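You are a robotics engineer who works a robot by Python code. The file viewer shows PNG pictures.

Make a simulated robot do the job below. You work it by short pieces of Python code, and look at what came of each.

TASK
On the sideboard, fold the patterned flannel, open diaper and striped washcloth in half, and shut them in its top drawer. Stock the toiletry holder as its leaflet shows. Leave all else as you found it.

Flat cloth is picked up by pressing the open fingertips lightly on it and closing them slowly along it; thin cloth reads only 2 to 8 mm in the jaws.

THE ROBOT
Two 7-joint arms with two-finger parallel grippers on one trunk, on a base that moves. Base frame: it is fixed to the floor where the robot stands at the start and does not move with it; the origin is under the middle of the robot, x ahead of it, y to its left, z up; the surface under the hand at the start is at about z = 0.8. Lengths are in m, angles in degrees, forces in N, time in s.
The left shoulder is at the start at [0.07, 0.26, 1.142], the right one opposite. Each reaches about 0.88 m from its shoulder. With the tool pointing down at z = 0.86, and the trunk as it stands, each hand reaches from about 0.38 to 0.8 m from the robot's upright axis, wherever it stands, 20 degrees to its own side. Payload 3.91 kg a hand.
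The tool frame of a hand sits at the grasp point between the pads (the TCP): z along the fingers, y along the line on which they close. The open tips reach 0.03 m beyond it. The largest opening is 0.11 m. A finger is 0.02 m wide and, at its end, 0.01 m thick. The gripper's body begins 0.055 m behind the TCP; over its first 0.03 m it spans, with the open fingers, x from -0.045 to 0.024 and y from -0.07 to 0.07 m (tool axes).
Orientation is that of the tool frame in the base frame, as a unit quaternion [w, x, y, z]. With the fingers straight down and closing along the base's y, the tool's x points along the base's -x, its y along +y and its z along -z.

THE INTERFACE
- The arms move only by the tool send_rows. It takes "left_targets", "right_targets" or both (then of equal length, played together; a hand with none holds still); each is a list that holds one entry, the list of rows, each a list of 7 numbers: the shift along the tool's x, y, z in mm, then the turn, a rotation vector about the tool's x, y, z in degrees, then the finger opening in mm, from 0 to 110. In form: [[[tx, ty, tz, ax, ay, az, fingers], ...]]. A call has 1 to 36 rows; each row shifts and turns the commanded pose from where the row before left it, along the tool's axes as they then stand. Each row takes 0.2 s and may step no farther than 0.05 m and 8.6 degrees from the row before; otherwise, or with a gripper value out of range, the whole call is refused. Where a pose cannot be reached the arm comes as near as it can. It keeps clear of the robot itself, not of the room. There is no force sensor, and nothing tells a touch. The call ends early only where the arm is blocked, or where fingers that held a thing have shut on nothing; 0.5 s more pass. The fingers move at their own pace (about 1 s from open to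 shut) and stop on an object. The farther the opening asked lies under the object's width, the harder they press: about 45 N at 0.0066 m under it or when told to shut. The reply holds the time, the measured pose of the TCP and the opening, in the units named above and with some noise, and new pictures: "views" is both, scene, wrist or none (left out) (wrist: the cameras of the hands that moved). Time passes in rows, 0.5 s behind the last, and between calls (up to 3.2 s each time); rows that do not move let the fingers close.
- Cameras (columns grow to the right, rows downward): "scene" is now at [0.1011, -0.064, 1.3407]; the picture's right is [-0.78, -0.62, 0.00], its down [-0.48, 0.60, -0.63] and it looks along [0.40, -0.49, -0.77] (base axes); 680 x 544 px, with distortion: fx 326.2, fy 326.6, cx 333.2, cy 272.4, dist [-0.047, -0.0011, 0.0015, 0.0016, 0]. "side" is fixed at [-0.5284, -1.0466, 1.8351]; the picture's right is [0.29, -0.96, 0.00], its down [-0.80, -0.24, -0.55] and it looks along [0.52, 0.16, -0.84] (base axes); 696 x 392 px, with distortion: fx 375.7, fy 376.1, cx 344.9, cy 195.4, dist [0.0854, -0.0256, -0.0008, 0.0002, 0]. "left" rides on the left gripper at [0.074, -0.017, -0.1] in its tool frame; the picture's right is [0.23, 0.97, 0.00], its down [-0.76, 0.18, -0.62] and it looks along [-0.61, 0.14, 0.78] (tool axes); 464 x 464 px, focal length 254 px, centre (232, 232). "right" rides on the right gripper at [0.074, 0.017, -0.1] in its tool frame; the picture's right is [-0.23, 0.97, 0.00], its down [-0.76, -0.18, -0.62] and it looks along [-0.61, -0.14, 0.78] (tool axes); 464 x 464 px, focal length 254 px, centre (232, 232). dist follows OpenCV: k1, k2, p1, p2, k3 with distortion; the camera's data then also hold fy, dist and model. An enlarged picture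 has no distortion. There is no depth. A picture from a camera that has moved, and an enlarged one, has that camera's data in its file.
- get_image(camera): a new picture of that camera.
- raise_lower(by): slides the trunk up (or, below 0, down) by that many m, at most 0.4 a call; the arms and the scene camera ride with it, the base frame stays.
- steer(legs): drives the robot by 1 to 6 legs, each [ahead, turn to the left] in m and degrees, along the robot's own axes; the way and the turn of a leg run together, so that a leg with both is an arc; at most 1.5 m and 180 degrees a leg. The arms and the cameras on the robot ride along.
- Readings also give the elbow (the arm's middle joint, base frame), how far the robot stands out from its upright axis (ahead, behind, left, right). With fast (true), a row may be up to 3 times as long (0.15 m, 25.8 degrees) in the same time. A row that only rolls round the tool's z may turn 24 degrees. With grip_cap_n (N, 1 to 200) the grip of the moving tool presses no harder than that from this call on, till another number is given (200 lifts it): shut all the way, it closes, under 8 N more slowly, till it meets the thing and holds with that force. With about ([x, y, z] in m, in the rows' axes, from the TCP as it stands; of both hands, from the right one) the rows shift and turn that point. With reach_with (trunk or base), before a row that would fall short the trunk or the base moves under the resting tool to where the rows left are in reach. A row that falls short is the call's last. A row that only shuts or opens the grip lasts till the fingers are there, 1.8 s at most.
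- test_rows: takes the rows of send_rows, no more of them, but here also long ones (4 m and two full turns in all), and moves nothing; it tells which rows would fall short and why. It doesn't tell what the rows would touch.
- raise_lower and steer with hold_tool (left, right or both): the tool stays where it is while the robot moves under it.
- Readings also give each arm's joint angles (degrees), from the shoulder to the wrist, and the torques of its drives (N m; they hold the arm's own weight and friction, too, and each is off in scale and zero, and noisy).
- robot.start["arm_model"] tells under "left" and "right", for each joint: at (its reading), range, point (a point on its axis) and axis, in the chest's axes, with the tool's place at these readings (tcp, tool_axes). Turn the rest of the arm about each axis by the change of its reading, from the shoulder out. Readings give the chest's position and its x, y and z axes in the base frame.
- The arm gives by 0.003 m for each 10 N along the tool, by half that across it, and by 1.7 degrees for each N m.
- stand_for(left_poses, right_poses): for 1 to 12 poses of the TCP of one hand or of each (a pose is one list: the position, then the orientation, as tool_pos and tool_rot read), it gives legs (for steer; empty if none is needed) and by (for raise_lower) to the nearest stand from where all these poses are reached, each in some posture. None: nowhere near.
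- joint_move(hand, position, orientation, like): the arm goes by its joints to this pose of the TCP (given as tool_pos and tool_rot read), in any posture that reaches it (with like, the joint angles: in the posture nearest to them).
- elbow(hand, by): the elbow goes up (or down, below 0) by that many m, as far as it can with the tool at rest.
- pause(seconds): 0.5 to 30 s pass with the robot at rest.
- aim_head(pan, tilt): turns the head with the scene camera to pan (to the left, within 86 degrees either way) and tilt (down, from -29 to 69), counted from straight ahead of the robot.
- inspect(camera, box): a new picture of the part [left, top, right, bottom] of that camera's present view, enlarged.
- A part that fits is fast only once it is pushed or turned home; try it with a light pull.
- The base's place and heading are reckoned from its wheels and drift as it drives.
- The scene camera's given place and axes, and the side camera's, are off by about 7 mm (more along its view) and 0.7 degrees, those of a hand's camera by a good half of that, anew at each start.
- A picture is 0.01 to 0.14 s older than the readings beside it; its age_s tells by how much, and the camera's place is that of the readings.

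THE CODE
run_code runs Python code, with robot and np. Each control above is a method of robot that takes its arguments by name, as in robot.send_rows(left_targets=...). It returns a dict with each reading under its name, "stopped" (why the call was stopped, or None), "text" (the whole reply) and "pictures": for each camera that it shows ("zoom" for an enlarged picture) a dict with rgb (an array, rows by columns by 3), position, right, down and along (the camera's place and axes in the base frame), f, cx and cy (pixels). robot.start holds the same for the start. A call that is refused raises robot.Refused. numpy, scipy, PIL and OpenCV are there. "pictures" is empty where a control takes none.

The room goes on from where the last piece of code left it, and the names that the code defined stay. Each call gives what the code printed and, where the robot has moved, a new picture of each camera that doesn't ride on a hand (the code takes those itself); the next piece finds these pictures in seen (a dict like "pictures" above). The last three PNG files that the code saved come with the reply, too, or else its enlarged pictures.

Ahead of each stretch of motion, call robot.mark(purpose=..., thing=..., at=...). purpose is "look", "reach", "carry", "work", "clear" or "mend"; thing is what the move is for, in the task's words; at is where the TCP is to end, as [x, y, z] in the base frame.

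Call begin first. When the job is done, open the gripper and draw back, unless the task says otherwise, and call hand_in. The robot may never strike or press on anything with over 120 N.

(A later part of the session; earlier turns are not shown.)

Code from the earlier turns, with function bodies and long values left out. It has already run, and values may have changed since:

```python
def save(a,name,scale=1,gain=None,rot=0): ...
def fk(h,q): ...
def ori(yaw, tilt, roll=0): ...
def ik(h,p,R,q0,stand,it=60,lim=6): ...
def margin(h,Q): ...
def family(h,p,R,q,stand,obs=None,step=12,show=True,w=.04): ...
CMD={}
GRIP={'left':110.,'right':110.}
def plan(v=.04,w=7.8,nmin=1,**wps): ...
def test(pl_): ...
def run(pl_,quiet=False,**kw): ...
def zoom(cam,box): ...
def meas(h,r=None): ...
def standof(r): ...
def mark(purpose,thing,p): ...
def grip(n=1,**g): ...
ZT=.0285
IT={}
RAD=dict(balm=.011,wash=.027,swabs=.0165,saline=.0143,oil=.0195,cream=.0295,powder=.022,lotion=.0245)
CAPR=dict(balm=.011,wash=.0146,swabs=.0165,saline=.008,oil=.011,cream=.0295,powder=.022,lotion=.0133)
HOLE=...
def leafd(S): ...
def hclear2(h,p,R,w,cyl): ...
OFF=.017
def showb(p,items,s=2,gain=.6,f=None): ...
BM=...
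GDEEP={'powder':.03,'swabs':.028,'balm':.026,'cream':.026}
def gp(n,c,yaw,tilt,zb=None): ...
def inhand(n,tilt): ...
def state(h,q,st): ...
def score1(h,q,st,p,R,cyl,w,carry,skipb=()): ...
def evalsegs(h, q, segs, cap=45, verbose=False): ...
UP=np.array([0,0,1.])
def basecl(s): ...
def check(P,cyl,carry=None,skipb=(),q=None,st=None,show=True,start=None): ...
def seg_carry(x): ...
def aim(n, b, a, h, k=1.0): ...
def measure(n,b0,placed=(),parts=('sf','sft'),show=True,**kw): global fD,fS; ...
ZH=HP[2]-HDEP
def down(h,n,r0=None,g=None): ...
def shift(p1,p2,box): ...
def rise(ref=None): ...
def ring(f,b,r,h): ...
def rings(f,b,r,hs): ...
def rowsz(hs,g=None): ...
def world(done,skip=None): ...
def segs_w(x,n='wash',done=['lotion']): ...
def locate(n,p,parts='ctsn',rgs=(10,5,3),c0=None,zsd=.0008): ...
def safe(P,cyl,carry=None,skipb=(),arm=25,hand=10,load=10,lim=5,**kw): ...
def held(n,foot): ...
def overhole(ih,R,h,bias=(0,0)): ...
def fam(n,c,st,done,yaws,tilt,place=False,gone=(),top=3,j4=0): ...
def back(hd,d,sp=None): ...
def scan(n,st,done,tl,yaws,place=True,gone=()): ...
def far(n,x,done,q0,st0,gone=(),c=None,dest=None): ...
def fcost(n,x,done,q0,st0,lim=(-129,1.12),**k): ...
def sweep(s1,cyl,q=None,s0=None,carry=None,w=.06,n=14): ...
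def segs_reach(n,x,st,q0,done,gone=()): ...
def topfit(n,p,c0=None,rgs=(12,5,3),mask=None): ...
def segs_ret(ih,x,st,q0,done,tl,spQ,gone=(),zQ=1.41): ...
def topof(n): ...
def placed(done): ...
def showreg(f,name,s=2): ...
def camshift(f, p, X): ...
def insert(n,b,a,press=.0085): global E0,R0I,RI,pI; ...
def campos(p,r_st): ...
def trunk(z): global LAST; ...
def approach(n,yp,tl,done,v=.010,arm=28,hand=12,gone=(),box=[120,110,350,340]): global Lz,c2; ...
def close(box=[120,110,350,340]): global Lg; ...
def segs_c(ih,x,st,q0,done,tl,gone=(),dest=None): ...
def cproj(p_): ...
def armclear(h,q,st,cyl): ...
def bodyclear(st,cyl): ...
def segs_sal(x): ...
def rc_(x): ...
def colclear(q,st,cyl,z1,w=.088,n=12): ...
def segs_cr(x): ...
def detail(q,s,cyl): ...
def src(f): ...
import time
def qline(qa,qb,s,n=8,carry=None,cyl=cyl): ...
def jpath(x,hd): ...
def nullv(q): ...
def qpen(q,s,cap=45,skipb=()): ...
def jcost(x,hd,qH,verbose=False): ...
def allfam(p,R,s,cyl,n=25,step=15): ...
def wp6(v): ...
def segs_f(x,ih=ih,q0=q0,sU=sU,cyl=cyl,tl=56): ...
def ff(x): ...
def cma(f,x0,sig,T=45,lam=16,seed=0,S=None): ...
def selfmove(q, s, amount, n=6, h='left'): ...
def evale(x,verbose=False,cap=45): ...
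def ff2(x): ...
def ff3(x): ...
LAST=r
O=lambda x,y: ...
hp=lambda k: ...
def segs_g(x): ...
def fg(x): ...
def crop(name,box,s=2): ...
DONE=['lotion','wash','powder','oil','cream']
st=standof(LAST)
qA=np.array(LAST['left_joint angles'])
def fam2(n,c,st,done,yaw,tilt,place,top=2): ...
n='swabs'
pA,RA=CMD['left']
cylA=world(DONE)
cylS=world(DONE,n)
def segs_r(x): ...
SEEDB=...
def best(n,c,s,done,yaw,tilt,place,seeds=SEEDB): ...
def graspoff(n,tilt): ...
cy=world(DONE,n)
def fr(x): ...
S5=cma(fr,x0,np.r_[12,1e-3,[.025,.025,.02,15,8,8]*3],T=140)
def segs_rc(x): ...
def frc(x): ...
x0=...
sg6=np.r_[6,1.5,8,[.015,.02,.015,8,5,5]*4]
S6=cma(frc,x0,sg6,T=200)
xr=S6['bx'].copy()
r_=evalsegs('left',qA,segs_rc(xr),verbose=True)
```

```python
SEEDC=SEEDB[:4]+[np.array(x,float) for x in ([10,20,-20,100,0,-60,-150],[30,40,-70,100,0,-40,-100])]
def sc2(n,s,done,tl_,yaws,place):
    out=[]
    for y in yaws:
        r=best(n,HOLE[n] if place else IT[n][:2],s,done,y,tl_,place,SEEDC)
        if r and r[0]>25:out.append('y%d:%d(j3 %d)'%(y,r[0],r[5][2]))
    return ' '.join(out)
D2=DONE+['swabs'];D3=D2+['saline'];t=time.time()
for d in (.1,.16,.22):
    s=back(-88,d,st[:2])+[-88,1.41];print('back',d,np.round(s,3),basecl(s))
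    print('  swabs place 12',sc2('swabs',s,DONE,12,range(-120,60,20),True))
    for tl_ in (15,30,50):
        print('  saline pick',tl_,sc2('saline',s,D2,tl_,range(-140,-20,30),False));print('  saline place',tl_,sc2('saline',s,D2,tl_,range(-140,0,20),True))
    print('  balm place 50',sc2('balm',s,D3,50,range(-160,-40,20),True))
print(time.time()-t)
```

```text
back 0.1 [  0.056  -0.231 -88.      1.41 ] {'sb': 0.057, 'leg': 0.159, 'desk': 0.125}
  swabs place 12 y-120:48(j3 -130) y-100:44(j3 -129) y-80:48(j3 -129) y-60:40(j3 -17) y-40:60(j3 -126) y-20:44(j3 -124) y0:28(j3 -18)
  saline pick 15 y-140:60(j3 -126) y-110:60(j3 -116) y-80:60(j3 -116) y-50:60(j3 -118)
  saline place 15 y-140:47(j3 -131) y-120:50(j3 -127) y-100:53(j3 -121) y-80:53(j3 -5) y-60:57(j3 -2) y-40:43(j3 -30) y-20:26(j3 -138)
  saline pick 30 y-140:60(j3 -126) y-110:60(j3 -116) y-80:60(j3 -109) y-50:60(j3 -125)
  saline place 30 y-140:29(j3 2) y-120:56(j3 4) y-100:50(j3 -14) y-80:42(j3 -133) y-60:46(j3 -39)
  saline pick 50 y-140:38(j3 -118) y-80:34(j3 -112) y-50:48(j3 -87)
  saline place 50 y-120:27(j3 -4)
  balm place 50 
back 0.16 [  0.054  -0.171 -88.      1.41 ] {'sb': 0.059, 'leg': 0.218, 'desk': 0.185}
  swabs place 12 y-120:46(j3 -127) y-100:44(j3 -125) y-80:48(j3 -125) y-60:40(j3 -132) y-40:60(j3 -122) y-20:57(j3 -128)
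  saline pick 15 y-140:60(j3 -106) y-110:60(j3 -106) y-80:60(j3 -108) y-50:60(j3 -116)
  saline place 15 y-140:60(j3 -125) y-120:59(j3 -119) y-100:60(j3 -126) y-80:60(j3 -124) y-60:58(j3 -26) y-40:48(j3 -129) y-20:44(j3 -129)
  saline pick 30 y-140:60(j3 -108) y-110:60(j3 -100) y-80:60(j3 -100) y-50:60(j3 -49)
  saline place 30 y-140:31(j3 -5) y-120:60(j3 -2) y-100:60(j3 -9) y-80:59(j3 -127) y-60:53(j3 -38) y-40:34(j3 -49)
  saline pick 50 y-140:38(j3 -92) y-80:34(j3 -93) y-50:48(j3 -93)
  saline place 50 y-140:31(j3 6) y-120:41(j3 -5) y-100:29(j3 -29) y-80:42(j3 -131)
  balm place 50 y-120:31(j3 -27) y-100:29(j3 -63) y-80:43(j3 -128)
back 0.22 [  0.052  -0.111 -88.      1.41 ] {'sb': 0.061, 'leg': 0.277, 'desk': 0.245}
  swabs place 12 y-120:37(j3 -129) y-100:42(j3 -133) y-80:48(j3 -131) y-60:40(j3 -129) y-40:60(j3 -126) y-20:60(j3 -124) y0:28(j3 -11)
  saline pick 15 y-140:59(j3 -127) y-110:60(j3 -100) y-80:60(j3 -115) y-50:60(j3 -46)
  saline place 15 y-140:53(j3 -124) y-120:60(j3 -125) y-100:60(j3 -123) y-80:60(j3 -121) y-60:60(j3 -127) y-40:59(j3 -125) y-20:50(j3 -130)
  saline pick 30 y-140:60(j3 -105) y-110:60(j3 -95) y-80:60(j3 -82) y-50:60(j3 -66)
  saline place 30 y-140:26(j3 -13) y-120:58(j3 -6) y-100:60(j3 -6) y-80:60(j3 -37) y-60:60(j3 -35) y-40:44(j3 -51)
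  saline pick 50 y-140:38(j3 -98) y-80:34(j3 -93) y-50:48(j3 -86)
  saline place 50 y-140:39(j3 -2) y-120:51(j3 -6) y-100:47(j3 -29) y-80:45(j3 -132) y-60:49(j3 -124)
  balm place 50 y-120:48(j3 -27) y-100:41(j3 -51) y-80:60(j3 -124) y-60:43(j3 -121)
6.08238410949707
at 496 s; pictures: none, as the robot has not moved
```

```python
SEEDD=[np.array(x,float) for x in ([10,20,-20,100,0,-40,-150],[30,40,-70,100,0,-20,-100],[-20,30,-40,100,30,-20,-150],[0,30,-90,90,0,0,-90])]
t=time.time()
for d in (.12,.2):
  for hd in (-88,-70,-55):
    for z in (1.25,1.33,1.41):
        s=back(-88,d,st[:2])+[hd,z];o_=[]
        for tl_ in (50,60):
            for y in (-50,-30,-10,10,30):
                r=best('balm',IT['balm'][:2],s,D3,y,tl_,False,SEEDD)
                if r and r[0]>22:o_.append('t%d y%d:%d(j3 %d %s)'%(tl_,y,r[0],r[5][2],r[2][:5]))
        print(d,hd,z,' '.join(o_))
print(time.time()-t)
```

```text
0.12 -88 1.25 t50 y-50:26(j3 82 shelf) t50 y-30:29(j3 62 shelf) t50 y-10:29(j3 33 shelf) t60 y-50:48(j3 66 shelf) t60 y-30:59(j3 43 shelf) t60 y-10:58(j3 16 shelf)
0.12 -88 1.33 t50 y-50:29(j3 82 shelf) t50 y-30:29(j3 54 shelf) t50 y-10:29(j3 27 shelf) t50 y10:29(j3 9 shelf) t60 y-50:45(j3 68 shelf) t60 y-30:59(j3 47 shelf) t60 y-10:59(j3 22 shelf) t60 y10:26(j3 9 cream)
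0.12 -88 1.41 t50 y-10:29(j3 34 shelf) t50 y10:29(j3 12 shelf) t50 y30:29(j3 12 shelf) t60 y-30:43(j3 46 shelf) t60 y-10:59(j3 19 shelf) t60 y10:59(j3 15 shelf) t60 y30:44(j3 30 shelf)
0.12 -70 1.25 t50 y-50:29(j3 49 shelf) t50 y-30:29(j3 20 shelf) t50 y-10:29(j3 -9 shelf) t60 y-50:52(j3 28 shelf) t60 y-30:59(j3 5 shelf) t60 y-10:47(j3 -23 shelf)
0.12 -70 1.33 t50 y-50:29(j3 46 shelf) t50 y-30:29(j3 16 shelf) t50 y-10:29(j3 -6 shelf) t50 y10:29(j3 -16 shelf) t60 y-50:49(j3 31 shelf) t60 y-30:59(j3 8 shelf) t60 y-10:55(j3 -9 shelf) t60 y10:25(j3 -20 cream)
0.12 -70 1.41 t50 y-10:29(j3 0 shelf) t50 y10:29(j3 -14 shelf) t60 y-50:24(j3 28 shelf) t60 y-30:47(j3 13 shelf) t60 y-10:59(j3 -2 shelf) t60 y10:59(j3 -8 shelf) t60 y30:28(j3 -31 shelf)
0.12 -55 1.25 t50 y-50:29(j3 13 shelf) t50 y-30:29(j3 -14 shelf) t50 y-10:29(j3 -35 shelf) t50 y10:27(j3 -54 shelf) t60 y-50:57(j3 3 shelf) t60 y-30:59(j3 -24 shelf) t60 y-10:56(j3 -45 shelf) t60 y30:23(j3 -64 shelf)
0.12 -55 1.33 t50 y-50:26(j3 14 shelf) t50 y-30:29(j3 -10 shelf) t50 y-10:29(j3 -28 shelf) t50 y10:29(j3 -33 shelf) t50 y30:27(j3 -34 shelf) t60 y-50:50(j3 6 shelf) t60 y-30:59(j3 -11 shelf) t60 y-10:59(j3 -31 shelf) t60 y10:55(j3 -33 shelf) t60 y30:37(j3 -53 shelf)
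0.12 -55 1.41 t50 y-10:26(j3 -20 shelf) t60 y-30:41(j3 -4 shelf) t60 y-10:57(j3 -21 shelf) t60 y10:42(j3 -38 shelf)
0.2 -88 1.25 t50 y-50:29(j3 69 shelf) t50 y-30:29(j3 42 shelf) t50 y-10:29(j3 18 shelf) t60 y-50:52(j3 50 shelf) t60 y-30:59(j3 30 shelf) t60 y-10:52(j3 3 shelf)
0.2 -88 1.33 t50 y-50:29(j3 65 shelf) t50 y-30:29(j3 38 shelf) t50 y-10:29(j3 16 shelf) t50 y10:29(j3 4 shelf) t60 y-50:48(j3 52 shelf) t60 y-30:59(j3 31 shelf) t60 y-10:59(j3 12 shelf) t60 y10:33(j3 4 cream)
0.2 -88 1.41 t50 y-10:29(j3 18 shelf) t50 y10:29(j3 7 shelf) t60 y-50:24(j3 51 shelf) t60 y-30:45(j3 37 shelf) t60 y-10:59(j3 17 shelf) t60 y10:59(j3 12 shelf) t60 y30:29(j3 -17 shelf)
0.2 -70 1.25 t50 y-50:29(j3 27 shelf) t50 y-30:29(j3 1 shelf) t50 y-10:29(j3 -21 shelf) t60 y-50:59(j3 18 shelf) t60 y-30:59(j3 -2 shelf) t60 y-10:49(j3 -28 shelf)
0.2 -70 1.33 t50 y-50:28(j3 29 shelf) t50 y-30:29(j3 -1 shelf) t50 y-10:29(j3 -13 shelf) t50 y10:29(j3 -24 shelf) t50 y30:23(j3 -26 shelf) t60 y-50:49(j3 21 shelf) t60 y-30:55(j3 4 shelf) t60 y-10:54(j3 -14 shelf) t60 y10:49(j3 -18 shelf) t60 y30:32(j3 -46 shelf)
0.2 -70 1.41 t50 y-10:27(j3 -4 shelf) t60 y-30:42(j3 3 shelf) t60 y-10:57(j3 -5 shelf) t60 y10:39(j3 -31 shelf)
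0.2 -55 1.25 t50 y-50:29(j3 -1 shelf) t50 y-30:29(j3 -24 shelf) t50 y-10:29(j3 -41 shelf) t50 y10:29(j3 -47 shelf) t50 y30:23(j3 -49 shelf) t60 y-50:59(j3 -4 shelf) t60 y-30:59(j3 -30 shelf) t60 y-10:58(j3 -40 shelf) t60 y10:58(j3 -47 shelf) t60 y30:30(j3 -62 shelf)
0.2 -55 1.33 t50 y-50:23(j3 1 shelf) t50 y-30:29(j3 -16 shelf) t50 y-10:29(j3 -32 shelf) t50 y10:29(j3 -34 shelf) t60 y-50:47(j3 -7 shelf) t60 y-30:54(j3 -23 shelf) t60 y-10:58(j3 -26 shelf) t60 y10:49(j3 -49 shelf)
0.2 -55 1.41 t60 y-30:33(j3 -7 shelf) t60 y-10:29(j3 -40 shelf)
7.62714147567749
at 496 s; pictures: none, as the robot has not moved
```

```python
def bestd(n,c,s,done,yaw,tilt,place,lo=-70,hi=70):
    cy=world(done,n);p,R=gp(n,c,yaw,tilt,ZH if place else None);hc_=hclear2('left',p,R,2*CAPR[n]+(.007 if place else .028),cy)
    if hc_[0]<.003:return None
    out=[]
    for q in ([10,20,-20,100,0,-60,-150],[-30,20,-14,120,0,-80,-84],[-20,10,10,110,0,-30,150]):
        q,e=ik('left',p,R,np.array(q,float),s,40,lim=1)
        if e<1e-3 and all(abs(q-x).max()>16 for x in out):out+=family('left',p,R,q,s,show=False,step=12)+[q]
    res=[]
    for q in out:
        if not lo<q[2]<hi or q[6]>60:continue
        (d,nm),S=armclear('left',q,s,cy);m=margin('left',q[None]);res.append((round(min(d*1000,m*3,hc_[0]*4000,60)),round(d*1000),nm,round(m),round(hc_[0]*1000),q.round().astype(int).tolist()))
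    return max(res) if res else None
def sc3(n,s,done,tl_,yaws,place,full=False):
    out=[]
    for y in yaws:
        r=bestd(n,HOLE[n] if place else IT[n][:2],s,done,y,tl_,place)
        if r and r[0]>22:out.append('y%d:%d(%s)'%(y,r[0],'j7 %d'%r[5][6] if not full else r))
    return ' '.join(out)
for d in (.18,.24):
  for z in (1.41,1.35):
    s=back(-88,d,st[:2])+[-88,z];print('back',d,z)
    print('  swabs place 12',sc3('swabs',s,DONE,12,range(-90,45,15),True))
    for tl_ in (25,40):
        print('  saline pick',tl_,sc3('saline',s,D2,tl_,range(-140,-20,20),False));print('  saline place',tl_,sc3('saline',s,D2,tl_,range(-130,-20,15),True))
    for tl_ in (54,60):print('  balm place',tl_,sc3('balm',s,D3,tl_,range(-140,-60,10),True));print('  balm pick',tl_,sc3('balm',s,D3,tl_,range(-30,30,10),False))
```

```text
back 0.18 1.41
  swabs place 12 y-75:36(j7 -160) y-60:40(j7 -157) y-45:52(j7 -142) y-30:44(j7 -115) y-15:35(j7 -97) y0:25(j7 -86)
  saline pick 25 y-140:60(j7 -152) y-120:60(j7 -143) y-100:60(j7 -125) y-80:60(j7 -101) y-60:60(j7 -78) y-40:60(j7 -56)
  saline place 25 y-130:26(j7 -121) y-115:42(j7 -111) y-100:56(j7 -101) y-85:60(j7 -138) y-70:60(j7 -74) y-55:60(j7 -75) y-40:42(j7 -76) y-25:23(j7 -67)
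  saline pick 40 y-140:59(j7 -152) y-120:55(j7 -143) y-100:53(j7 -128) y-80:60(j7 -98) y-60:60(j7 -77) y-40:60(j7 -50)
  saline place 40 y-130:60(j7 -150) y-115:60(j7 -150) y-100:52(j7 -155) y-85:26(j7 -163) y-55:39(j7 -31)
  balm place 54 y-130:28(j7 -162) y-120:36(j7 -160) y-110:29(j7 -159) y-100:34(j7 -160)
  balm pick 54 y-30:29(j7 -155) y-20:36(j7 -159) y-10:41(j7 -147) y0:41(j7 -142) y10:41(j7 -143) y20:41(j7 -140)
  balm place 60 y-130:24(j7 -161) y-120:31(j7 -162) y-110:30(j7 -160) y-100:37(j7 -160)
  balm pick 60 y-30:46(j7 -155) y-20:54(j7 -151) y-10:59(j7 -146) y0:59(j7 -149) y10:59(j7 -147) y20:56(j7 -143)
back 0.18 1.35
  swabs place 12 y-60:26(j7 -154)
  saline pick 25 y-140:55(j7 -135) y-120:57(j7 -120) y-100:60(j7 -109) y-80:60(j7 -86) y-60:60(j7 -70) y-40:60(j7 -53)
  saline place 25 y-85:44(j7 -157) y-70:48(j7 -118) y-55:33(j7 -99)
  saline pick 40 y-140:53(j7 -154) y-120:53(j7 -137) y-100:49(j7 -123) y-80:51(j7 -96) y-60:60(j7 -63) y-40:60(j7 -42)
  saline place 40 y-130:39(j7 -129) y-115:50(j7 -129) y-100:43(j7 -143) y-70:47(j7 -51) y-55:23(j7 -58)
  balm place 54 y-130:28(j7 -156) y-120:42(j7 -158) y-110:31(j7 -162)
  balm pick 54 y-30:41(j7 -153) y-20:41(j7 -144) y-10:41(j7 -144) y0:41(j7 -151) y10:41(j7 -155) y20:28(j7 -150)
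  balm place 60 y-130:24(j7 -160) y-120:38(j7 -159) y-110:26(j7 -163)
  balm pick 60 y-30:57(j7 -147) y-20:59(j7 -146) y-10:59(j7 -152) y0:51(j7 -149) y10:42(j7 -154) y20:25(j7 -161)
back 0.24 1.41
  swabs place 12 y-90:24(j7 -164) y-75:44(j7 -153) y-60:40(j7 -157) y-45:52(j7 -150) y-30:46(j7 -121) y-15:38(j7 -98) y0:29(j7 -87)
  saline pick 25 y-120:60(j7 -129) y-100:60(j7 -104) y-80:60(j7 -84) y-60:60(j7 -70) y-40:60(j7 -76)
  saline place 25 y-130:27(j7 -121) y-115:44(j7 -111) y-100:57(j7 -134) y-85:60(j7 -106) y-70:60(j7 -82) y-55:60(j7 -78) y-40:49(j7 -82) y-25:31(j7 -77)
  saline pick 40 y-140:47(j7 57) y-120:55(j7 -123) y-100:53(j7 -108) y-80:60(j7 -98) y-60:60(j7 -83) y-40:60(j7 -66)
  saline place 40 y-130:60(j7 -148) y-115:60(j7 -148) y-100:60(j7 -150) y-85:55(j7 -154) y-55:57(j7 -28) y-40:37(j7 -51)
  balm place 54 y-130:28(j7 -159) y-120:46(j7 -157) y-110:43(j7 -158) y-100:48(j7 -156) y-90:36(j7 -160) y-80:25(j7 -164)
  balm pick 54 y-30:30(j7 -154) y-20:35(j7 -148) y-10:41(j7 -144) y0:41(j7 -143) y10:41(j7 -141) y20:27(j7 -126)
  balm place 60 y-130:24(j7 -162) y-120:42(j7 -158) y-110:40(j7 -159) y-100:46(j7 -157) y-90:36(j7 -160) y-80:28(j7 -163)
  balm pick 60 y-30:46(j7 -154) y-20:54(j7 -149) y-10:59(j7 -150) y0:59(j7 -142) y10:56(j7 -144) y20:36(j7 -112)
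back 0.24 1.35
  swabs place 12 y-75:27(j7 -161) y-60:28(j7 -151)
  saline pick 25 y-140:60(j7 -146) y-120:60(j7 -129) y-100:60(j7 -121) y-80:60(j7 -95) y-60:60(j7 -76) y-40:60(j7 -57)
  saline place 25 y-85:44(j7 -157) y-70:58(j7 -138) y-55:39(j7 -109)
  saline pick 40 y-140:60(j7 -137) y-120:55(j7 -132) y-100:53(j7 -112) y-80:60(j7 -81) y-60:60(j7 -60) y-40:60(j7 -41)
  saline place 40 y-130:46(j7 -129) y-115:60(j7 -125) y-100:60(j7 -132) y-85:34(j7 -156) y-70:50(j7 -51) y-55:39(j7 -65)
  balm place 54 y-130:28(j7 -153) y-120:56(j7 -153) y-110:50(j7 -153) y-100:38(j7 -159)
  balm pick 54 y-30:41(j7 -145) y-20:41(j7 -141) y-10:41(j7 -150) y0:41(j7 -153) y10:41(j7 -151) y20:41(j7 -148)
  balm place 60 y-130:24(j7 -158) y-120:50(j7 -155) y-110:46(j7 -157) y-100:38(j7 -158)
  balm pick 60 y-30:59(j7 -146) y-20:59(j7 -152) y-10:57(j7 -148) y0:59(j7 -152) y10:54(j7 -151) y20:46(j7 -141)
at 496 s; pictures: none, as the robot has not moved
```

```python
sB=back(st[2],.22,st[:2])+[st[2],st[3]]
def segs_rc(x):
    yp_,tl_,yq_=x[:3];V=np.reshape(x[3:],(-1,6));pg,Rg=gp(n,IT[n][:2],yp_,tl_);ih_=(n,inhand(n,tl_));Rq=ori(yq_,tl_);pq=overhole(ih_,Rq,.009)
    return [dict(name='up',st=st,cyl=world(DONE,'cream'),w=.068,n=1,wps=[(pA+UP*.035,RA)]),dict(name='reach',st=st,cyl=cylA,w=.064,n=16,wps=[wp6(v) for v in V[:2]]+[(pg+UP*.04,Rg)]),dict(name='down',st=st,cyl=cylS,w=.062,n=2,wps=[(pg,Rg)]),
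      dict(name='lift',st=st,cyl=cylS,w=.032,n=1,wps=[(pg+UP*.025,Rg)],carry=ih_,skipb=('tab',)),
      dict(name='carry',st=st,cyl=cylS,w=.032,n=9,wps=[wp6(v) for v in V[2:4]],carry=ih_),dict(name='hover',st=sB,cyl=cylS,w=.032,n=6,wps=[wp6(V[4]),(pq+UP*.02,Rq)],carry=ih_),dict(name='insert',st=sB,cyl=cylS,w=.04,n=2,wps=[(pq-UP*.036,Rq)])]
def frc(x):
    c,w_,T,Q=evalsegs('left',qA,segs_rc(x),cap=48);V=np.reshape(x[3:],(-1,6))
    return c+max(0,20-Q[3][3])**2*.5+(np.clip(abs(V[2:,4]-x[1])-20,0,None)**2).sum()*.2+(np.clip(abs(V[2:,5])-15,0,None)**2).sum()*.2
x0=np.r_[48,12,-42,[.56,-.51,.915,-30,52,-24],[.585,-.71,.90,-5,10,-10],[.6,-.71,.93,0,12,-5],[.42,-.72,1.04,-40,28,-5],[.38,-.51,.98,-42,18,0]]
evalsegs('left',qA,segs_rc(x0),verbose=True)
sg6=np.r_[6,1.5,6,[.015,.02,.015,8,5,5]*5]
S6=cma(frc,x0,sg6,T=240);xr=S6['bx'].copy();print(S6['k'],S6['bf'],xr.round(3).tolist());r_=evalsegs('left',qA,segs_rc(xr),verbose=True);print(r_[2])
```

```text
up [-87.78   1.41] [ -53.   29.  -23.  120.   42.  -13. -160.] worst 35 lim7 elb [ 0.49 -0.13  1.18]
    reach [-87.78   1.41] [  42.   30.   24.   30.   48.  -78. -129.] worst 26 arm-leaflet elb [ 0.53 -0.62  1.19]
    down [-87.78   1.41] [  45.   31.   28.   18.   35.  -68. -118.] worst 31 arm-shelf elb [ 0.54 -0.62  1.2 ]
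    lift [-87.78   1.41] [  44.   30.   27.   25.   45.  -74. -127.] worst 33 arm-shelf elb [ 0.53 -0.62  1.2 ]
    carry [-87.78   1.41] [  24.   49.  -63.  133.   43. -114. -107.] worst -43 arm-shelf elb [ 0.6  -0.5   1.17]
    hover [-87.78   1.41] [  16.   31.  -49.  113.   64. -113. -148.] worst -55 move arm-planter elb [ 0.5  -0.27  1.09]
    insert [-87.78   1.41] [  10.   23.  -41.  103.   69. -103. -162.] worst 21 lim6 elb [ 0.45 -0.25  1.06]
178 190.471898620793 [50.595, 16.24, -46.776, 0.555, -0.544, 0.911, -46.31, 59.746, -27.491, 0.584, -0.717, 0.912, -5.306, 15.748, -12.691, 0.585, -0.741, 0.918, -22.834, 12.225, -16.608, 0.409, -0.702, 0.987, -63.601, 22.013, -2.801, 0.365, -0.501, 0.961, -70.343, 28.544, 6.44]
    up [-87.78   1.41] [ -53.   29.  -23.  120.   42.  -13. -160.] worst 35 lim7 elb [ 0.49 -0.13  1.18]
    reach [-87.78   1.41] [  39.   31.   17.   33.   39.  -83. -114.] worst 15 arm-shelf elb [ 0.53 -0.61  1.18]
    down [-87.78   1.41] [  44.   32.   19.   18.   28.  -71. -104.] worst 25 arm-shelf elb [ 0.54 -0.62  1.2 ]
    lift [-87.78   1.41] [  42.   31.   19.   27.   37.  -78. -113.] worst 27 arm-shelf elb [ 0.53 -0.62  1.19]
    carry [-87.78   1.41] [  -6.   28.  -21.  130.   34. -100. -156.] worst 21 arm-shelf elb [ 0.49 -0.38  1.07]
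    hover [-87.78   1.41] [   5.   24.  -29.  117.   31. -106. -138.] worst 3 move load-lotion elb [ 0.46 -0.22  1.06]
    insert [-87.78   1.41] [   1.   20.  -27.  108.   32.  -95. -143.] worst 36 hand-cream elb [ 0.43 -0.2   1.05]
44.8033070074697
at 496 s; pictures: none, as the robot has not moved
```

```python
def qscore(qs,s,p,R,cy,w,carry,cap):
    sc=[]
    for q in qs:sc+=score1('left',q,s,p,R,cy,w,carry)
    v=np.array([a for a,l in sc]);return (np.clip(cap-v,0,None)**2).sum()/60,min(sc)
def raiseelb(q,s,amount,n=7):
    p,R=state('left',q,s);out=[];v0=None
    for i in range(n):
        v=nullv(q)
        if (v[2]>0 if v0 is None else v@v0<0):v=-v
        v0=v;q,e=ik('left',p,R,q+v*amount/n,s,10,lim=0);out.append(q)
    return out,p,R
def evr(x,verbose=False,cap=48):
    yp_,tl_,amt=x[:3];V=np.reshape(x[3:],(-1,6));pg,Rg=gp(n,IT[n][:2],yp_,tl_)
    c1,w1,T1,Q=evalsegs('left',qA,[dict(name='up',st=st,cyl=world(DONE,'cream'),w=.068,n=1,wps=[(pA+UP*.035,RA)]),dict(name='out',st=st,cyl=cylA,w=.064,n=12,wps=[wp6(v) for v in V[:2]])],cap=cap,verbose=verbose)
    qs,p,R=raiseelb(Q[-1],st,amt);c2,m=qscore(qs,st,p,R,cylA,.064,None,cap);z=[fk('left',q)[2][3][2] for q in [Q[-1]]+qs];c2+=np.clip(-np.diff(z)+.002,0,None).sum()*2000
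    if verbose:print('    elbow',np.round(z,3),qs[-1].round(),m)
    c3,w3,T3,Q3=evalsegs('left',qs[-1],[dict(name='reach',st=st,cyl=cylA,w=.064,n=9,wps=[wp6(V[2]),(pg+UP*.045,Rg)]),dict(name='down',st=st,cyl=cylS,w=.062,n=2,wps=[(pg,Rg)])],cap=cap,verbose=verbose)
    if verbose:print(T1,T3)
    return c1+c2+c3+max(0,tl_-13)**2*5+(T1+T3)*.5
x0=np.r_[0,12,130,[.55,-.52,.92,-35,50,-20],[.45,-.80,.98,-50,30,-10],[.60,-.72,.97,-25,20,0]]
print(evr(x0,True))
sg7=np.r_[10,1.,15,[.02,.025,.02,10,7,6]*3]
S7=cma(evr,x0,sg7,T=200);xr=S7['bx'].copy();print(S7['k'],S7['bf'],xr.round(3).tolist());evr(xr,True)
```

```text
up [-87.78   1.41] [ -53.   29.  -23.  120.   42.  -13. -160.] worst 35 lim7 elb [ 0.49 -0.13  1.18]
    out [-87.78   1.41] [  20.   37.  -52.  110.   75.  -98. -156.] worst -43 arm-shelf elb [ 0.53 -0.51  1.12]
    elbow [-0.293 -0.281 -0.281 -0.281 -0.281 -0.281 -0.281 -0.281] [  24.   38.  -59.  109.   84. -100. -159.] (-7.0, 'arm-shelf')
    reach [-87.78   1.41] [  30.   26.   30.   54.   39.  -84. -170.] worst -32 arm-shelf elb [ 0.51 -0.57  1.13]
    down [-87.78   1.41] [  32.   25.   36.   45.   34.  -73. -168.] worst 1 arm-shelf elb [ 0.51 -0.58  1.14]
15.6850070017186 10.110062760388885
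2299.2559463134157
202 54.06159672397784 [50.307, 12.153, 53.995, 0.695, -0.517, 0.865, -10.646, 59.715, -28.175, 0.425, -0.744, 0.937, -49.312, 18.67, -4.985, 0.591, -0.73, 0.892, -20.019, 8.957, -34.682]
    up [-87.78   1.41] [ -53.   29.  -23.  120.   42.  -13. -160.] worst 35 lim7 elb [ 0.49 -0.13  1.18]
    out [-87.78   1.41] [  -3.   16.   -7.  115.   11.  -97. -137.] worst 42 hand-cream elb [ 0.42 -0.4   1.04]
    elbow [-0.367 -0.364 -0.361 -0.358 -0.354 -0.35  -0.346 -0.342] [   3.   27.  -30.  113.   53.  -99. -156.] (np.float64(47.181608133763774), 'lim6')
    reach [-87.78   1.41] [  44.   30.   24.   28.   51.  -77. -130.] worst 29 arm-shelf elb [ 0.53 -0.63  1.2 ]
    down [-87.78   1.41] [  46.   32.   27.   15.   34.  -67. -114.] worst 37 arm-shelf elb [ 0.54 -0.63  1.21]
21.28936888991752 14.00999418144196
at 496 s; pictures: none, as the robot has not moved
```

```python
ypS,tlS=50,12;pg,Rg=gp(n,IT[n][:2],ypS,tlS);ihS=(n,inhand(n,tlS));qG,e=ik('left',pg,Rg,np.array([46,32,27,15,34,-67,-114.]),st,40,lim=0);print(qG.round(),e)
def segs_k(x,ih_=ihS,qG=qG):
    V=np.reshape(x[1:],(-1,6));Rq=ori(x[0],tlS);pq=overhole(ih_,Rq,.009)
    return [dict(name='lift',st=st,cyl=cylS,w=.032,n=1,wps=[(pg+UP*.022,Rg)],carry=ih_,skipb=('tab',)),
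      dict(name='carry',st=st,cyl=cylS,w=.032,n=10,wps=[wp6(v) for v in V[:2]],carry=ih_),dict(name='hover',st=sB,cyl=cylS,w=.032,n=8,wps=[wp6(V[2]),(pq+UP*.018,Rq)],carry=ih_),dict(name='insert',st=sB,cyl=cylS,w=.04,n=2,wps=[(pq-UP*.036,Rq)])]
def fk_(x):
    return evalsegs('left',qG,segs_k(x),cap=48)[0]
out=[]
for x0 in (np.r_[-40,[.6,-.73,.915,0,12,-30],[.5,-.72,.93,-30,25,-20],[.45,-.44,.94,-35,18,-5]],np.r_[-40,[.62,-.72,.915,20,12,-25],[.57,-.62,.92,0,25,-25],[.43,-.45,.94,-30,18,-5]],np.r_[-40,[.6,-.73,.93,0,12,-30],[.38,-.76,1.0,-50,40,-15],[.37,-.5,.97,-50,25,-5]]):
    S8=cma(fk_,x0,np.r_[6,[.02,.02,.015,12,8,8]*3],T=90);xk=S8['bx'].copy();print(S8['k'],S8['bf'],xk.round(3).tolist());r_=evalsegs('left',qG,segs_k(xk),verbose=True);print(r_[2]);out.append(S8)
```

```text
[  46.   32.   28.   15.   34.  -67. -115.] 0.00010767303362742894
93 189.0343215876488 [-59.463, 0.588, -0.73, 0.914, -4.636, -9.104, -23.835, 0.569, -0.723, 0.933, -38.695, 45.424, -39.457, 0.455, -0.388, 0.936, -51.856, 16.867, -11.859]
    lift [-87.78   1.41] [  46.   31.   28.   21.   44.  -71. -125.] worst 39 arm-shelf elb [ 0.54 -0.63  1.21]
    carry [-87.78   1.41] [  -8.    4.   10.  109.   46.  -57. -148.] worst 0 lim5 elb [ 0.35 -0.37  1.03]
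    hover [-87.78   1.41] [  -1.    6.   -1.  117.    0. -106. -150.] worst 28 lim6 elb [ 0.35 -0.2   1.03]
    insert [-87.78   1.41] [  -3.    6.   -2.  109.    0.  -95. -149.] worst 27 hand-cream elb [ 0.36 -0.18  1.03]
24.902092691327898
93 197.46922321307977 [-59.11, 0.413, -0.709, 0.928, 61.4, -23.023, -20.825, 0.546, -0.728, 0.928, -45.099, 32.316, -48.95, 0.464, -0.357, 0.916, -36.686, 12.46, -13.481]
    lift [-87.78   1.41] [  46.   31.   28.   21.   44.  -71. -125.] worst 39 arm-shelf elb [ 0.54 -0.63  1.21]
    carry [-87.78   1.41] [  -8.   11.    7.  111.   36.  -76. -128.] worst 0 lim5 elb [ 0.4  -0.37  1.04]
    hover [-87.78   1.41] [  -0.    8.   -4.  117.    5. -106. -151.] worst 28 lim6 elb [ 0.37 -0.2   1.03]
    insert [-87.78   1.41] [  -3.    7.   -4.  109.    5.  -95. -151.] worst 30 hand-cream elb [ 0.36 -0.18  1.03]
32.65984523766208
92 215.2659579222498 [-45.095, 0.6, -0.731, 0.912, 10.251, -17.274, -28.27, 0.411, -0.749, 1.015, -75.144, 33.626, -29.13, 0.327, -0.493, 0.947, -71.787, 21.963, -29.259]
    lift [-87.78   1.41] [  46.   31.   28.   21.   44.  -71. -125.] worst 39 arm-shelf elb [ 0.54 -0.63  1.21]
    carry [-87.78   1.41] [  -7.   17.  -10.  130.   29.  -90. -151.] worst 0 lim6 elb [ 0.43 -0.38  1.04]
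    hover [-87.78   1.41] [   2.   16.  -17.  115.   20. -108. -138.] worst 21 lim6 elb [ 0.41 -0.21  1.04]
    insert [-87.78   1.41] [  -0.   14.  -16.  107.   21.  -98. -141.] worst 36 lim6 elb [ 0.4  -0.2   1.04]
23.768142706835338
at 496 s; pictures: none, as the robot has not moved
```

```python
def evr(x,verbose=False,cap=48):
    yp_,tl_,amt=x[:3];V=np.reshape(x[3:],(-1,6));pg,Rg=gp(n,IT[n][:2],yp_,tl_)
    c1,w1,T1,Q=evalsegs('left',qA,[dict(name='up',st=st,cyl=world(DONE,'cream'),w=.068,n=1,wps=[(pA+UP*.035,RA)]),dict(name='out',st=st,cyl=cylA,w=.064,n=14,wps=[wp6(v) for v in V[:3]])],cap=cap,verbose=verbose)
    qs,p,R=raiseelb(Q[-1],st,amt);c2,m=qscore(qs,st,p,R,cylA,.064,None,cap);z=[fk('left',q)[2][3][2] for q in [Q[-1]]+qs];c2+=np.clip(-np.diff(z)+.002,0,None).sum()*2000
    if verbose:print('    elbow',np.round(z,3),qs[-1].round(),m)
    c3,w3,T3,Q3=evalsegs('left',qs[-1],[dict(name='reach',st=st,cyl=cylA,w=.064,n=9,wps=[wp6(V[3]),(pg+UP*.045,Rg)]),dict(name='down',st=st,cyl=cylS,w=.062,n=2,wps=[(pg,Rg)])],cap=cap,verbose=verbose)
    if verbose:print(T1,T3)
    return c1+c2+c3+max(0,tl_-14)**2*5+(T1+T3)*.5+max(0,Q3[-1][2]+100)*3
x0=np.r_[-10,13,135,[.57,-.53,.917,-38,50,-16],[.504,-.74,1.02,-64,74,-16],[.29,-.92,1.05,-88,66,-15],[.58,-.72,1.03,-55,30,0]]
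print(evr(x0,True))
sg7=np.r_[10,1.,12,[.02,.02,.015,8,6,5]*4]
S7=cma(evr,x0,sg7,T=240);xr=S7['bx'].copy();print(S7['k'],S7['bf'],xr.round(3).tolist());evr(xr,True)
```

```text
up [-87.78   1.41] [ -53.   29.  -23.  120.   42.  -13. -160.] worst 35 lim7 elb [ 0.49 -0.13  1.18]
    out [-87.78   1.41] [  10.   14.  -30.  108.   27.  -49. -158.] worst 39 lim1 elb [ 0.4  -0.48  1.05]
    elbow [-0.361 -0.339 -0.312 -0.281 -0.248 -0.214 -0.179 -0.144] [  67.   34. -124.  106.   53.  -68.  -97.] (14.0, 'arm-shelf')
    reach [-87.78   1.41] [  82.   58. -141.   58.  -36.   10.    2.] worst 6 lim3 elb [ 0.64 -0.59  1.35]
    down [-87.78   1.41] [  73.   53. -140.   49.  -30.   13.    4.] worst 20 lim3 elb [ 0.62 -0.61  1.31]
20.403365874199633 16.33941301733828
340.5133344531006
230 33.78733386583351 [1.148, 13.468, 215.971, 0.553, -0.546, 0.922, -50.229, 63.499, 2.983, 0.464, -0.712, 1.007, -71.092, 72.623, -37.828, 0.381, -0.968, 0.997, -80.517, 30.122, -24.05, 0.499, -0.834, 1.064, -37.433, 2.293, 13.172]
    up [-87.78   1.41] [ -53.   29.  -23.  120.   42.  -13. -160.] worst 35 lim7 elb [ 0.49 -0.13  1.18]
    out [-87.78   1.41] [  26.    8.   -0.   86.  -29.  -80. -120.] worst 41 lim1 elb [ 0.38 -0.58  1.08]
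    elbow [-0.323 -0.308 -0.282 -0.243 -0.196 -0.144 -0.092 -0.041] [  86.   32. -122.   84.  -40.  -26.   -9.] (51.0, 'arm-shelf')
    reach [-87.78   1.41] [  77.   58. -127.   53.  -46.    7.    5.] worst 57 hand-leaflet elb [ 0.64 -0.59  1.34]
    down [-87.78   1.41] [  68.   52. -127.   44.  -40.   11.    7.] worst 48 arm-towel elb [ 0.62 -0.61  1.3 ]
15.974249879359604 13.869841277078418
at 496 s; pictures: none, as the robot has not moved
```

```python
leafd0=leafd
def leafd(S):return leafd0(S)-.014
S7b=cma(evr,xr,sg7*.5,T=120,seed=5);xr2=S7b['bx'].copy();print(S7b['k'],S7b['bf'],xr2.round(3).tolist());evr(xr2,True)
leafd=leafd0
V=np.reshape(xr2[3:],(-1,6));ypS,tlS=xr2[:2];pg,Rg=gp(n,IT[n][:2],ypS,tlS)
g0=GRIP['left'];GRIP['left']=68
Pa=plan(v=.04,left=[(pA+UP*.035,RA,68)]+[(*wp6(v),64) for v in V[:3]]);GRIP['left']=g0
qq,W_=check(Pa,world(DONE));qs,p,R=raiseelb(qq,st,xr2[2],n=12);print(qscore(qs,st,p,R,cylA,.064,None,48),qs[-1].round())
```

```text
112 33.990832264704224 [8.802, 13.597, 218.353, 0.548, -0.544, 0.921, -54.295, 65.877, -0.374, 0.477, -0.689, 1.008, -67.942, 73.016, -36.174, 0.372, -0.953, 0.995, -85.051, 29.564, -29.371, 0.521, -0.806, 1.066, -33.458, -4.303, 11.697]
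    up [-87.78   1.41] [ -53.   29.  -23.  120.   42.  -13. -160.] worst 35 lim7 elb [ 0.49 -0.13  1.18]
    out [-87.78   1.41] [  24.    6.    5.   88.  -35.  -82. -118.] worst 41 lim1 elb [ 0.37 -0.57  1.08]
    elbow [-0.331 -0.318 -0.294 -0.257 -0.208 -0.156 -0.102 -0.049] [  84.   34. -119.   88.  -40.  -28.   -9.] (45.0, 'arm-shelf')
    reach [-87.78   1.41] [  75.   56. -124.   50.  -49.    7.   11.] worst 48 hand-leaflet elb [ 0.63 -0.6   1.33]
    down [-87.78   1.41] [  67.   51. -124.   39.  -44.   12.   11.] worst 50 arm-towel elb [ 0.61 -0.61  1.29]
15.593508891173498 14.211560994715366
18 rows; q [  24.    5.    5.   89.  -32.  -82. -121.] maxdq 28 {'hand-wash': 8, 'lim7': 12, 'hand-cream': 12, 'lim1': 14, 'lim4': 19, 'lim2': 28, 'hand-leaflet': 31, 'arm-shelf': 43, 'arm-lotion': 58, 'arm-wash': 67}
(np.float64(0.8333333333333334), (41.0, 'arm-shelf')) [  84.   34. -119.   88.  -40.  -28.   -9.]
at 496 s; pictures: none, as the robot has not moved
```

```python
def infl(cy,names,d):return [(a,b,c+(d if a in names else 0),e+(d if a in names else 0)) for a,b,c,e in cy]
def evr(x,verbose=False,cap=48):
    yp_,tl_,amt=x[:3];V=np.reshape(x[3:],(-1,6));pg,Rg=gp(n,IT[n][:2],yp_,tl_)
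    c0,w0,T0,Q0=evalsegs('left',qA,[dict(name='up',st=st,cyl=world(DONE,'cream'),w=.068,n=1,wps=[(pA+UP*.04,RA)])],cap=cap)
    c1,w1,T1,Q=evalsegs('left',Q0[-1],[dict(name='out',st=st,cyl=infl(cylA,['wash'],.006),w=.064,n=26,wps=[wp6(v) for v in V[:3]])],cap=cap,verbose=verbose)
    qs,p,R=raiseelb(Q[-1],st,amt);c2,m=qscore(qs,st,p,R,cylA,.064,None,cap);z=[fk('left',q)[2][3][2] for q in [Q[-1]]+qs];c2+=np.clip(-np.diff(z)+.02,0,None).sum()*2000
    if verbose:print('    elbow',np.round(z,3),qs[-1].round(),m)
    c3,w3,T3,Q3=evalsegs('left',qs[-1],[dict(name='reach',st=st,cyl=cylA,w=.064,n=12,wps=[wp6(V[3]),(pg+UP*.045,Rg)]),dict(name='down',st=st,cyl=cylS,w=.062,n=2,wps=[(pg,Rg)])],cap=cap,verbose=verbose)
    if verbose:print(T1,T3)
    return c1+c2+c3+max(0,tl_-13)**2*5+(T1+T3)*.5+max(0,Q3[-1][2]+100)*3
def leafd(S):return leafd0(S)-.012
S7c=cma(evr,xr2,sg7*.5,T=220,seed=7);xr2=S7c['bx'].copy();print(S7c['k'],S7c['bf'],xr2.round(3).tolist());evr(xr2,True)
leafd=leafd0
V=np.reshape(xr2[3:],(-1,6));ypS,tlS=xr2[:2];pg,Rg=gp(n,IT[n][:2],ypS,tlS)
g0=GRIP['left'];GRIP['left']=68
Pa=plan(v=.035,left=[(pA+UP*.04,RA,68)]+[(*wp6(v),64) for v in V[:3]]);GRIP['left']=g0
def rowsdetail(P,cy,carry=None,q=None,start=None,st_=None):
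    qq=np.array(LAST['left_joint angles']) if q is None else q;stt=start or CMD['left']
    for i,rw in enumerate(P['left']):
        qq,W_=check({'left':[rw]},cy,carry,q=qq,show=False,start=stt,st=st_);stt=rw[:2];print(i,rw[0].round(3),qq.round(),{k:round(v) for k,v in W_.items() if v<(60 if k[:3]=='arm' else 18 if k[:3]=='lim' else 32)})
    return qq
qq=rowsdetail(Pa,cylA)
```

```text
156 34.87078795808066 [15.013, 12.706, 179.062, 0.541, -0.517, 0.912, -53.506, 68.292, 5.238, 0.468, -0.679, 1.02, -62.652, 76.645, -35.089, 0.34, -0.977, 0.994, -98.113, 33.075, -26.959, 0.527, -0.796, 1.064, -28.453, -0.879, 8.29]
    out [-87.78   1.41] [  29.   10.   -1.   81.  -51.  -70. -110.] worst 38 lim1 elb [ 0.4  -0.59  1.1 ]
    elbow [-0.312 -0.29  -0.258 -0.219 -0.177 -0.133 -0.09  -0.048] [  85.   32. -123.   85.  -28.  -23.  -25.] (48.0, 'arm-shelf')
    reach [-87.78   1.41] [  76.   55. -128.   48.  -49.   12.   18.] worst 48 hand-leaflet elb [ 0.63 -0.61  1.33]
    down [-87.78   1.41] [  67.   49. -128.   36.  -43.   17.   18.] worst 52 arm-towel elb [ 0.6  -0.62  1.29]
16.385533535035872 15.041428866326747
0 [ 0.433 -0.509  0.891] [ -51.   28.  -23.  116.   42.  -11. -159.] {'hand-cream': 12, 'lim7': 13}
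1 [ 0.437 -0.509  0.914] [ -53.   28.  -22.  120.   44.  -12. -162.] {'hand-cream': 14, 'lim7': 10}
2 [ 0.469 -0.51   0.913] [ -52.   26.  -20.  117.   47.  -10. -160.] {'hand-cream': 15, 'lim7': 11}
3 [ 0.504 -0.512  0.913] [ -51.   27.  -17.  114.   48.   -9. -156.] {'hand-cream': 15, 'lim7': 13, 'lim1': 14}
4 [ 0.536 -0.516  0.912] [ -50.   25.  -14.  111.   51.   -8. -154.] {'hand-cream': 28, 'lim1': 15}
5 [ 0.539 -0.525  0.917] [ -48.   24.  -14.  111.   51.   -7. -150.] {'hand-cream': 30, 'lim1': 17}
6 [ 0.529 -0.547  0.937] [ -47.   24.  -13.  115.   50.   -8. -146.] {'hand-cream': 31, 'lim1': 18, 'hand-wash': 25}
7 [ 0.518 -0.571  0.959] [ -46.   24.  -13.  119.   49.  -11. -145.] {'hand-wash': 20}
8 [ 0.506 -0.596  0.979] [ -43.   23.  -14.  123.   49.  -14. -145.] {'hand-wash': 23}
9 [ 0.494 -0.622  0.998] [ -40.   22.  -14.  125.   48.  -16. -144.] {'hand-wash': 25}
10 [ 0.481 -0.649  1.013] [ -36.   21.  -15.  127.   48.  -19. -144.] {'hand-wash': 22, 'lim4': 17}
11 [ 0.467 -0.68   1.02 ] [ -31.   19.  -16.  126.   47.  -20. -141.] {'hand-wash': 27, 'lim4': 17}
12 [ 0.454 -0.711  1.02 ] [ -26.   20.  -17.  127.   44.  -29. -144.] {'hand-wash': 30, 'lim4': 17}
13 [ 0.44  -0.742  1.02 ] [ -20.   21.  -17.  126.   41.  -39. -145.] {'lim4': 18}
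14 [ 0.426 -0.774  1.019] [ -14.   23.  -19.  125.   37.  -48. -144.] {}
15 [ 0.413 -0.805  1.018] [  -8.   26.  -20.  122.   29.  -56. -139.] {}
16 [ 0.399 -0.836  1.016] [  -1.   28.  -19.  118.   12.  -62. -126.] {'arm-shelf': 47}
17 [ 0.386 -0.868  1.013] [   5.   24.  -12.  113.  -13.  -66. -114.] {'arm-shelf': 48}
18 [ 0.373 -0.899  1.009] [  11.   17.   -5.  106.  -33.  -68. -109.] {}
19 [ 0.359 -0.93   1.004] [  18.   13.   -1.   98.  -44.  -70. -109.] {'arm-wash': 57}
20 [ 0.346 -0.961  0.998] [  25.   10.    0.   87.  -49.  -71. -111.] {'arm-wash': 58}
21 [ 0.34  -0.977  0.994] [  28.    9.   -0.   82.  -50.  -70. -112.] {'hand-leaflet': 30}
at 496 s; pictures: none, as the robot has not moved
```

```python
mark('clear','cream',pA+UP*.04)
run(grip(left=68),quiet=True);test(Pa)
run({'left':Pa['left'][:2]},quiet=True)
mark('reach','swabs',pg)
run({'left':Pa['left'][2:]},quiet=True)
q=np.array(LAST['left_joint angles']);st=standof(LAST);print(q,st)
qs,p,R=raiseelb(q,st,xr2[2],n=12);z=[fk('left',k)[2][3][2] for k in [q]+qs];print(np.round(z,3),qs[-1].round(),qscore(qs,st,p,R,cylA,.064,None,48))
Sz=zoom('scene',[135,385,305,521]);save(Sz['rgb'],'a.png',1.4,.7)
```

```text
test: every row is in reach
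[  29.1   11.    -3.1   81.1  -51.5  -68.9 -108.7] [0.059559601150275955, -0.3312646765691258, -87.78008987776343, 1.408]
[-0.31  -0.297 -0.281 -0.261 -0.239 -0.216 -0.191 -0.166 -0.14  -0.115 -0.09  -0.065 -0.04 ] [  86.   30. -126.   85.  -27.  -23.  -23.] (np.float64(0.0), (50.0, 'arm-shelf'))
at 502 s; pictures: scene, side, a.png
```

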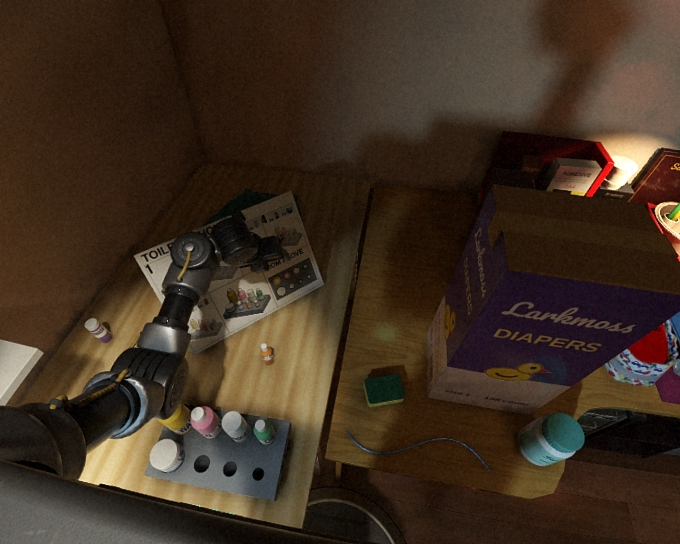

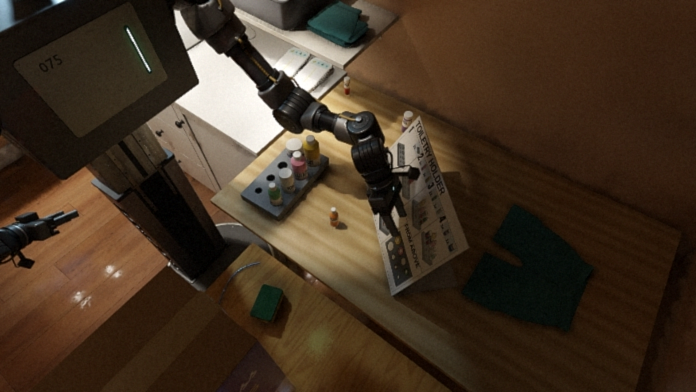

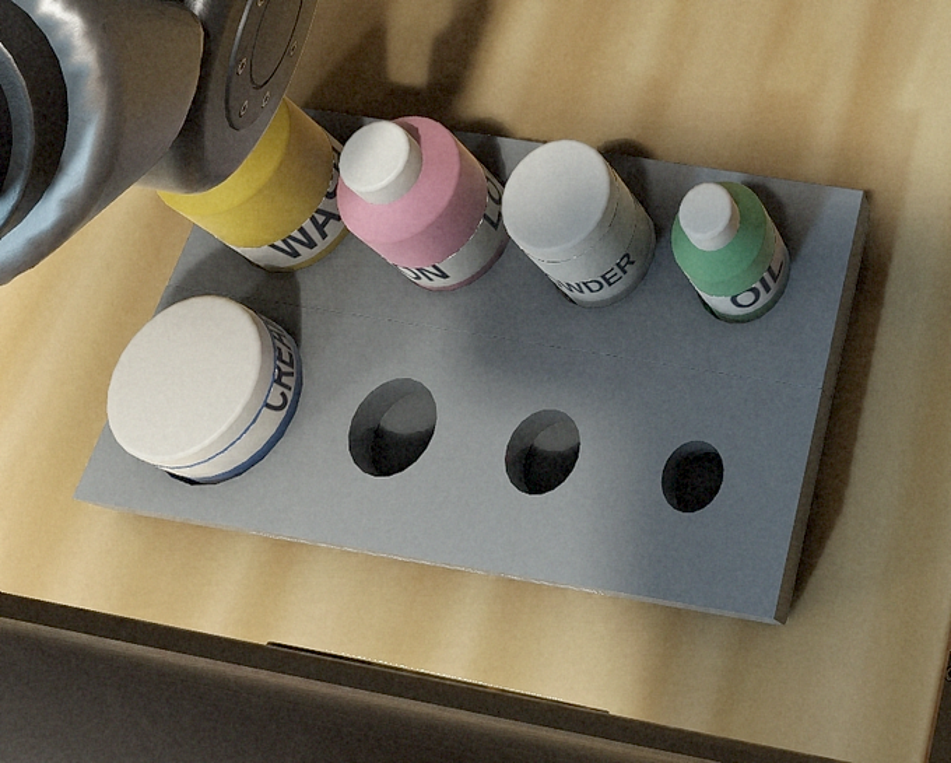

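```python
r=robot.elbow(hand='left',by=.262);LAST=r;print(r['stopped'],r['left_joint angles'],(meas('left')[0]-CMD['left'][0])*1000,standof(r))
Pb=plan(v=.04,left=[(*wp6(V[3]),62),(pg+UP*.045,Rg,62)]);qq=rowsdetail(Pb,cylA);test(Pb)
```

```text
None [84.5, 31.3, -122.8, 84.3, -28.4, -23.5, -25.4] [ 0.6064 -0.4348 -0.4472] [0.059634910391578144, -0.3314499561367378, -87.78008987776343, 1.4086]
0 [ 0.349 -0.962  1.003] [  86.   34. -122.   88.  -32.  -24.  -22.] {}
1 [ 0.369 -0.933  1.019] [  89.   38. -122.   94.  -38.  -23.  -15.] {}
2 [ 0.391 -0.904  1.033] [  92.   41. -122.   99.  -44.  -21.   -9.] {}
3 [ 0.415 -0.875  1.045] [  94.   45. -122.  103.  -49.  -18.   -4.] {}
4 [ 0.441 -0.848  1.054] [  97.   49. -122.  105.  -54.  -14.   -0.] {}
5 [ 0.471 -0.824  1.06 ] [  98.   52. -123.  105.  -58.   -8.    2.] {}
6 [ 0.503 -0.805  1.063] [ 100.   55. -124.  102.  -61.   -2.    3.] {}
7 [ 0.536 -0.794  1.064] [ 100.   57. -124.   98.  -64.    3.    3.] {}
8 [ 0.569 -0.786  1.059] [ 100.   60. -125.   96.  -64.    1.    6.] {}
9 [ 0.603 -0.778  1.049] [  99.   62. -126.   93.  -64.   -0.    8.] {'hand-leaflet': 29}
10 [ 0.638 -0.772  1.034] [  97.   63. -127.   88.  -62.   -1.   10.] {'hand-leaflet': 30}
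11 [ 0.671 -0.767  1.015] [  94.   63. -127.   82.  -60.   -1.   12.] {}
12 [ 0.704 -0.764  0.994] [  90.   62. -128.   75.  -57.    1.   14.] {}
13 [ 0.736 -0.762  0.971] [  85.   60. -128.   66.  -53.    4.   15.] {}
14 [ 0.766 -0.761  0.947] [  79.   57. -128.   55.  -50.    8.   17.] {}
15 [ 0.781 -0.761  0.935] [  76.   55. -128.   48.  -48.   12.   18.] {}
test: every row is in reach
at 505 s; pictures: scene, side
```

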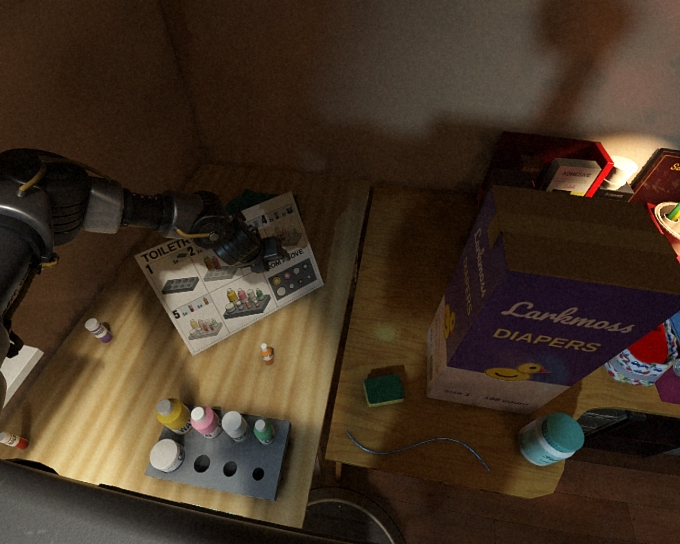

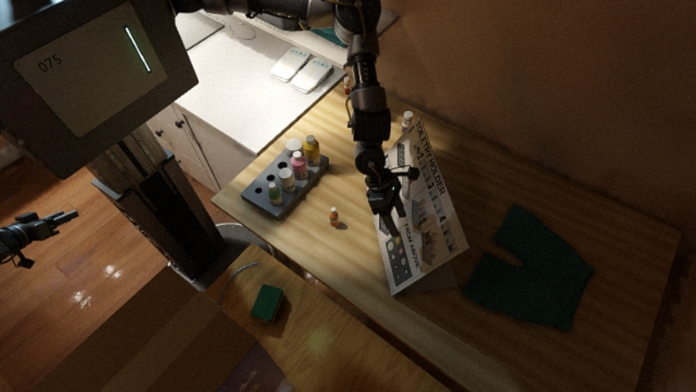

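```python
safe(Pb,cylA,arm=40,hand=20)
run(Pb,quiet=True);print(LAST['left_joint angles'],standof(LAST),(meas('left')[0]-CMD['left'][0])*1000)
Lz=zoom('left',[120,110,350,340]);c,r_=topfit(n,Lz,rgs=(14,6,3));x=locate(n,Lz)
save(showb(Lz,{n:x},s=1.4),'a.png')
```

```text
16 rows; q [  76.   55. -128.   48.  -48.   12.   18.] maxdq 12 {'lim3': 19, 'lim5': 20, 'hand-leaflet': 29, 'hand-swabs': 34}
[72.8, 54.2, -120.6, 44.3, -52.3, 9.9, 12.5] [0.05944963082396614, -0.33152526537803995, -87.78008987776343, 1.4083] [ 0.5552 -0.4529 -0.0016]
  circle [ 0.781  -0.7594] z 0.881 dia 31.2 n 56 med 0.15
  located swabs [ 0.7814 -0.7591  0.7977] moved [-3.7  0.6 -0.3] n 72 med 0.64
at 509 s; pictures: scene, side, a.png
```

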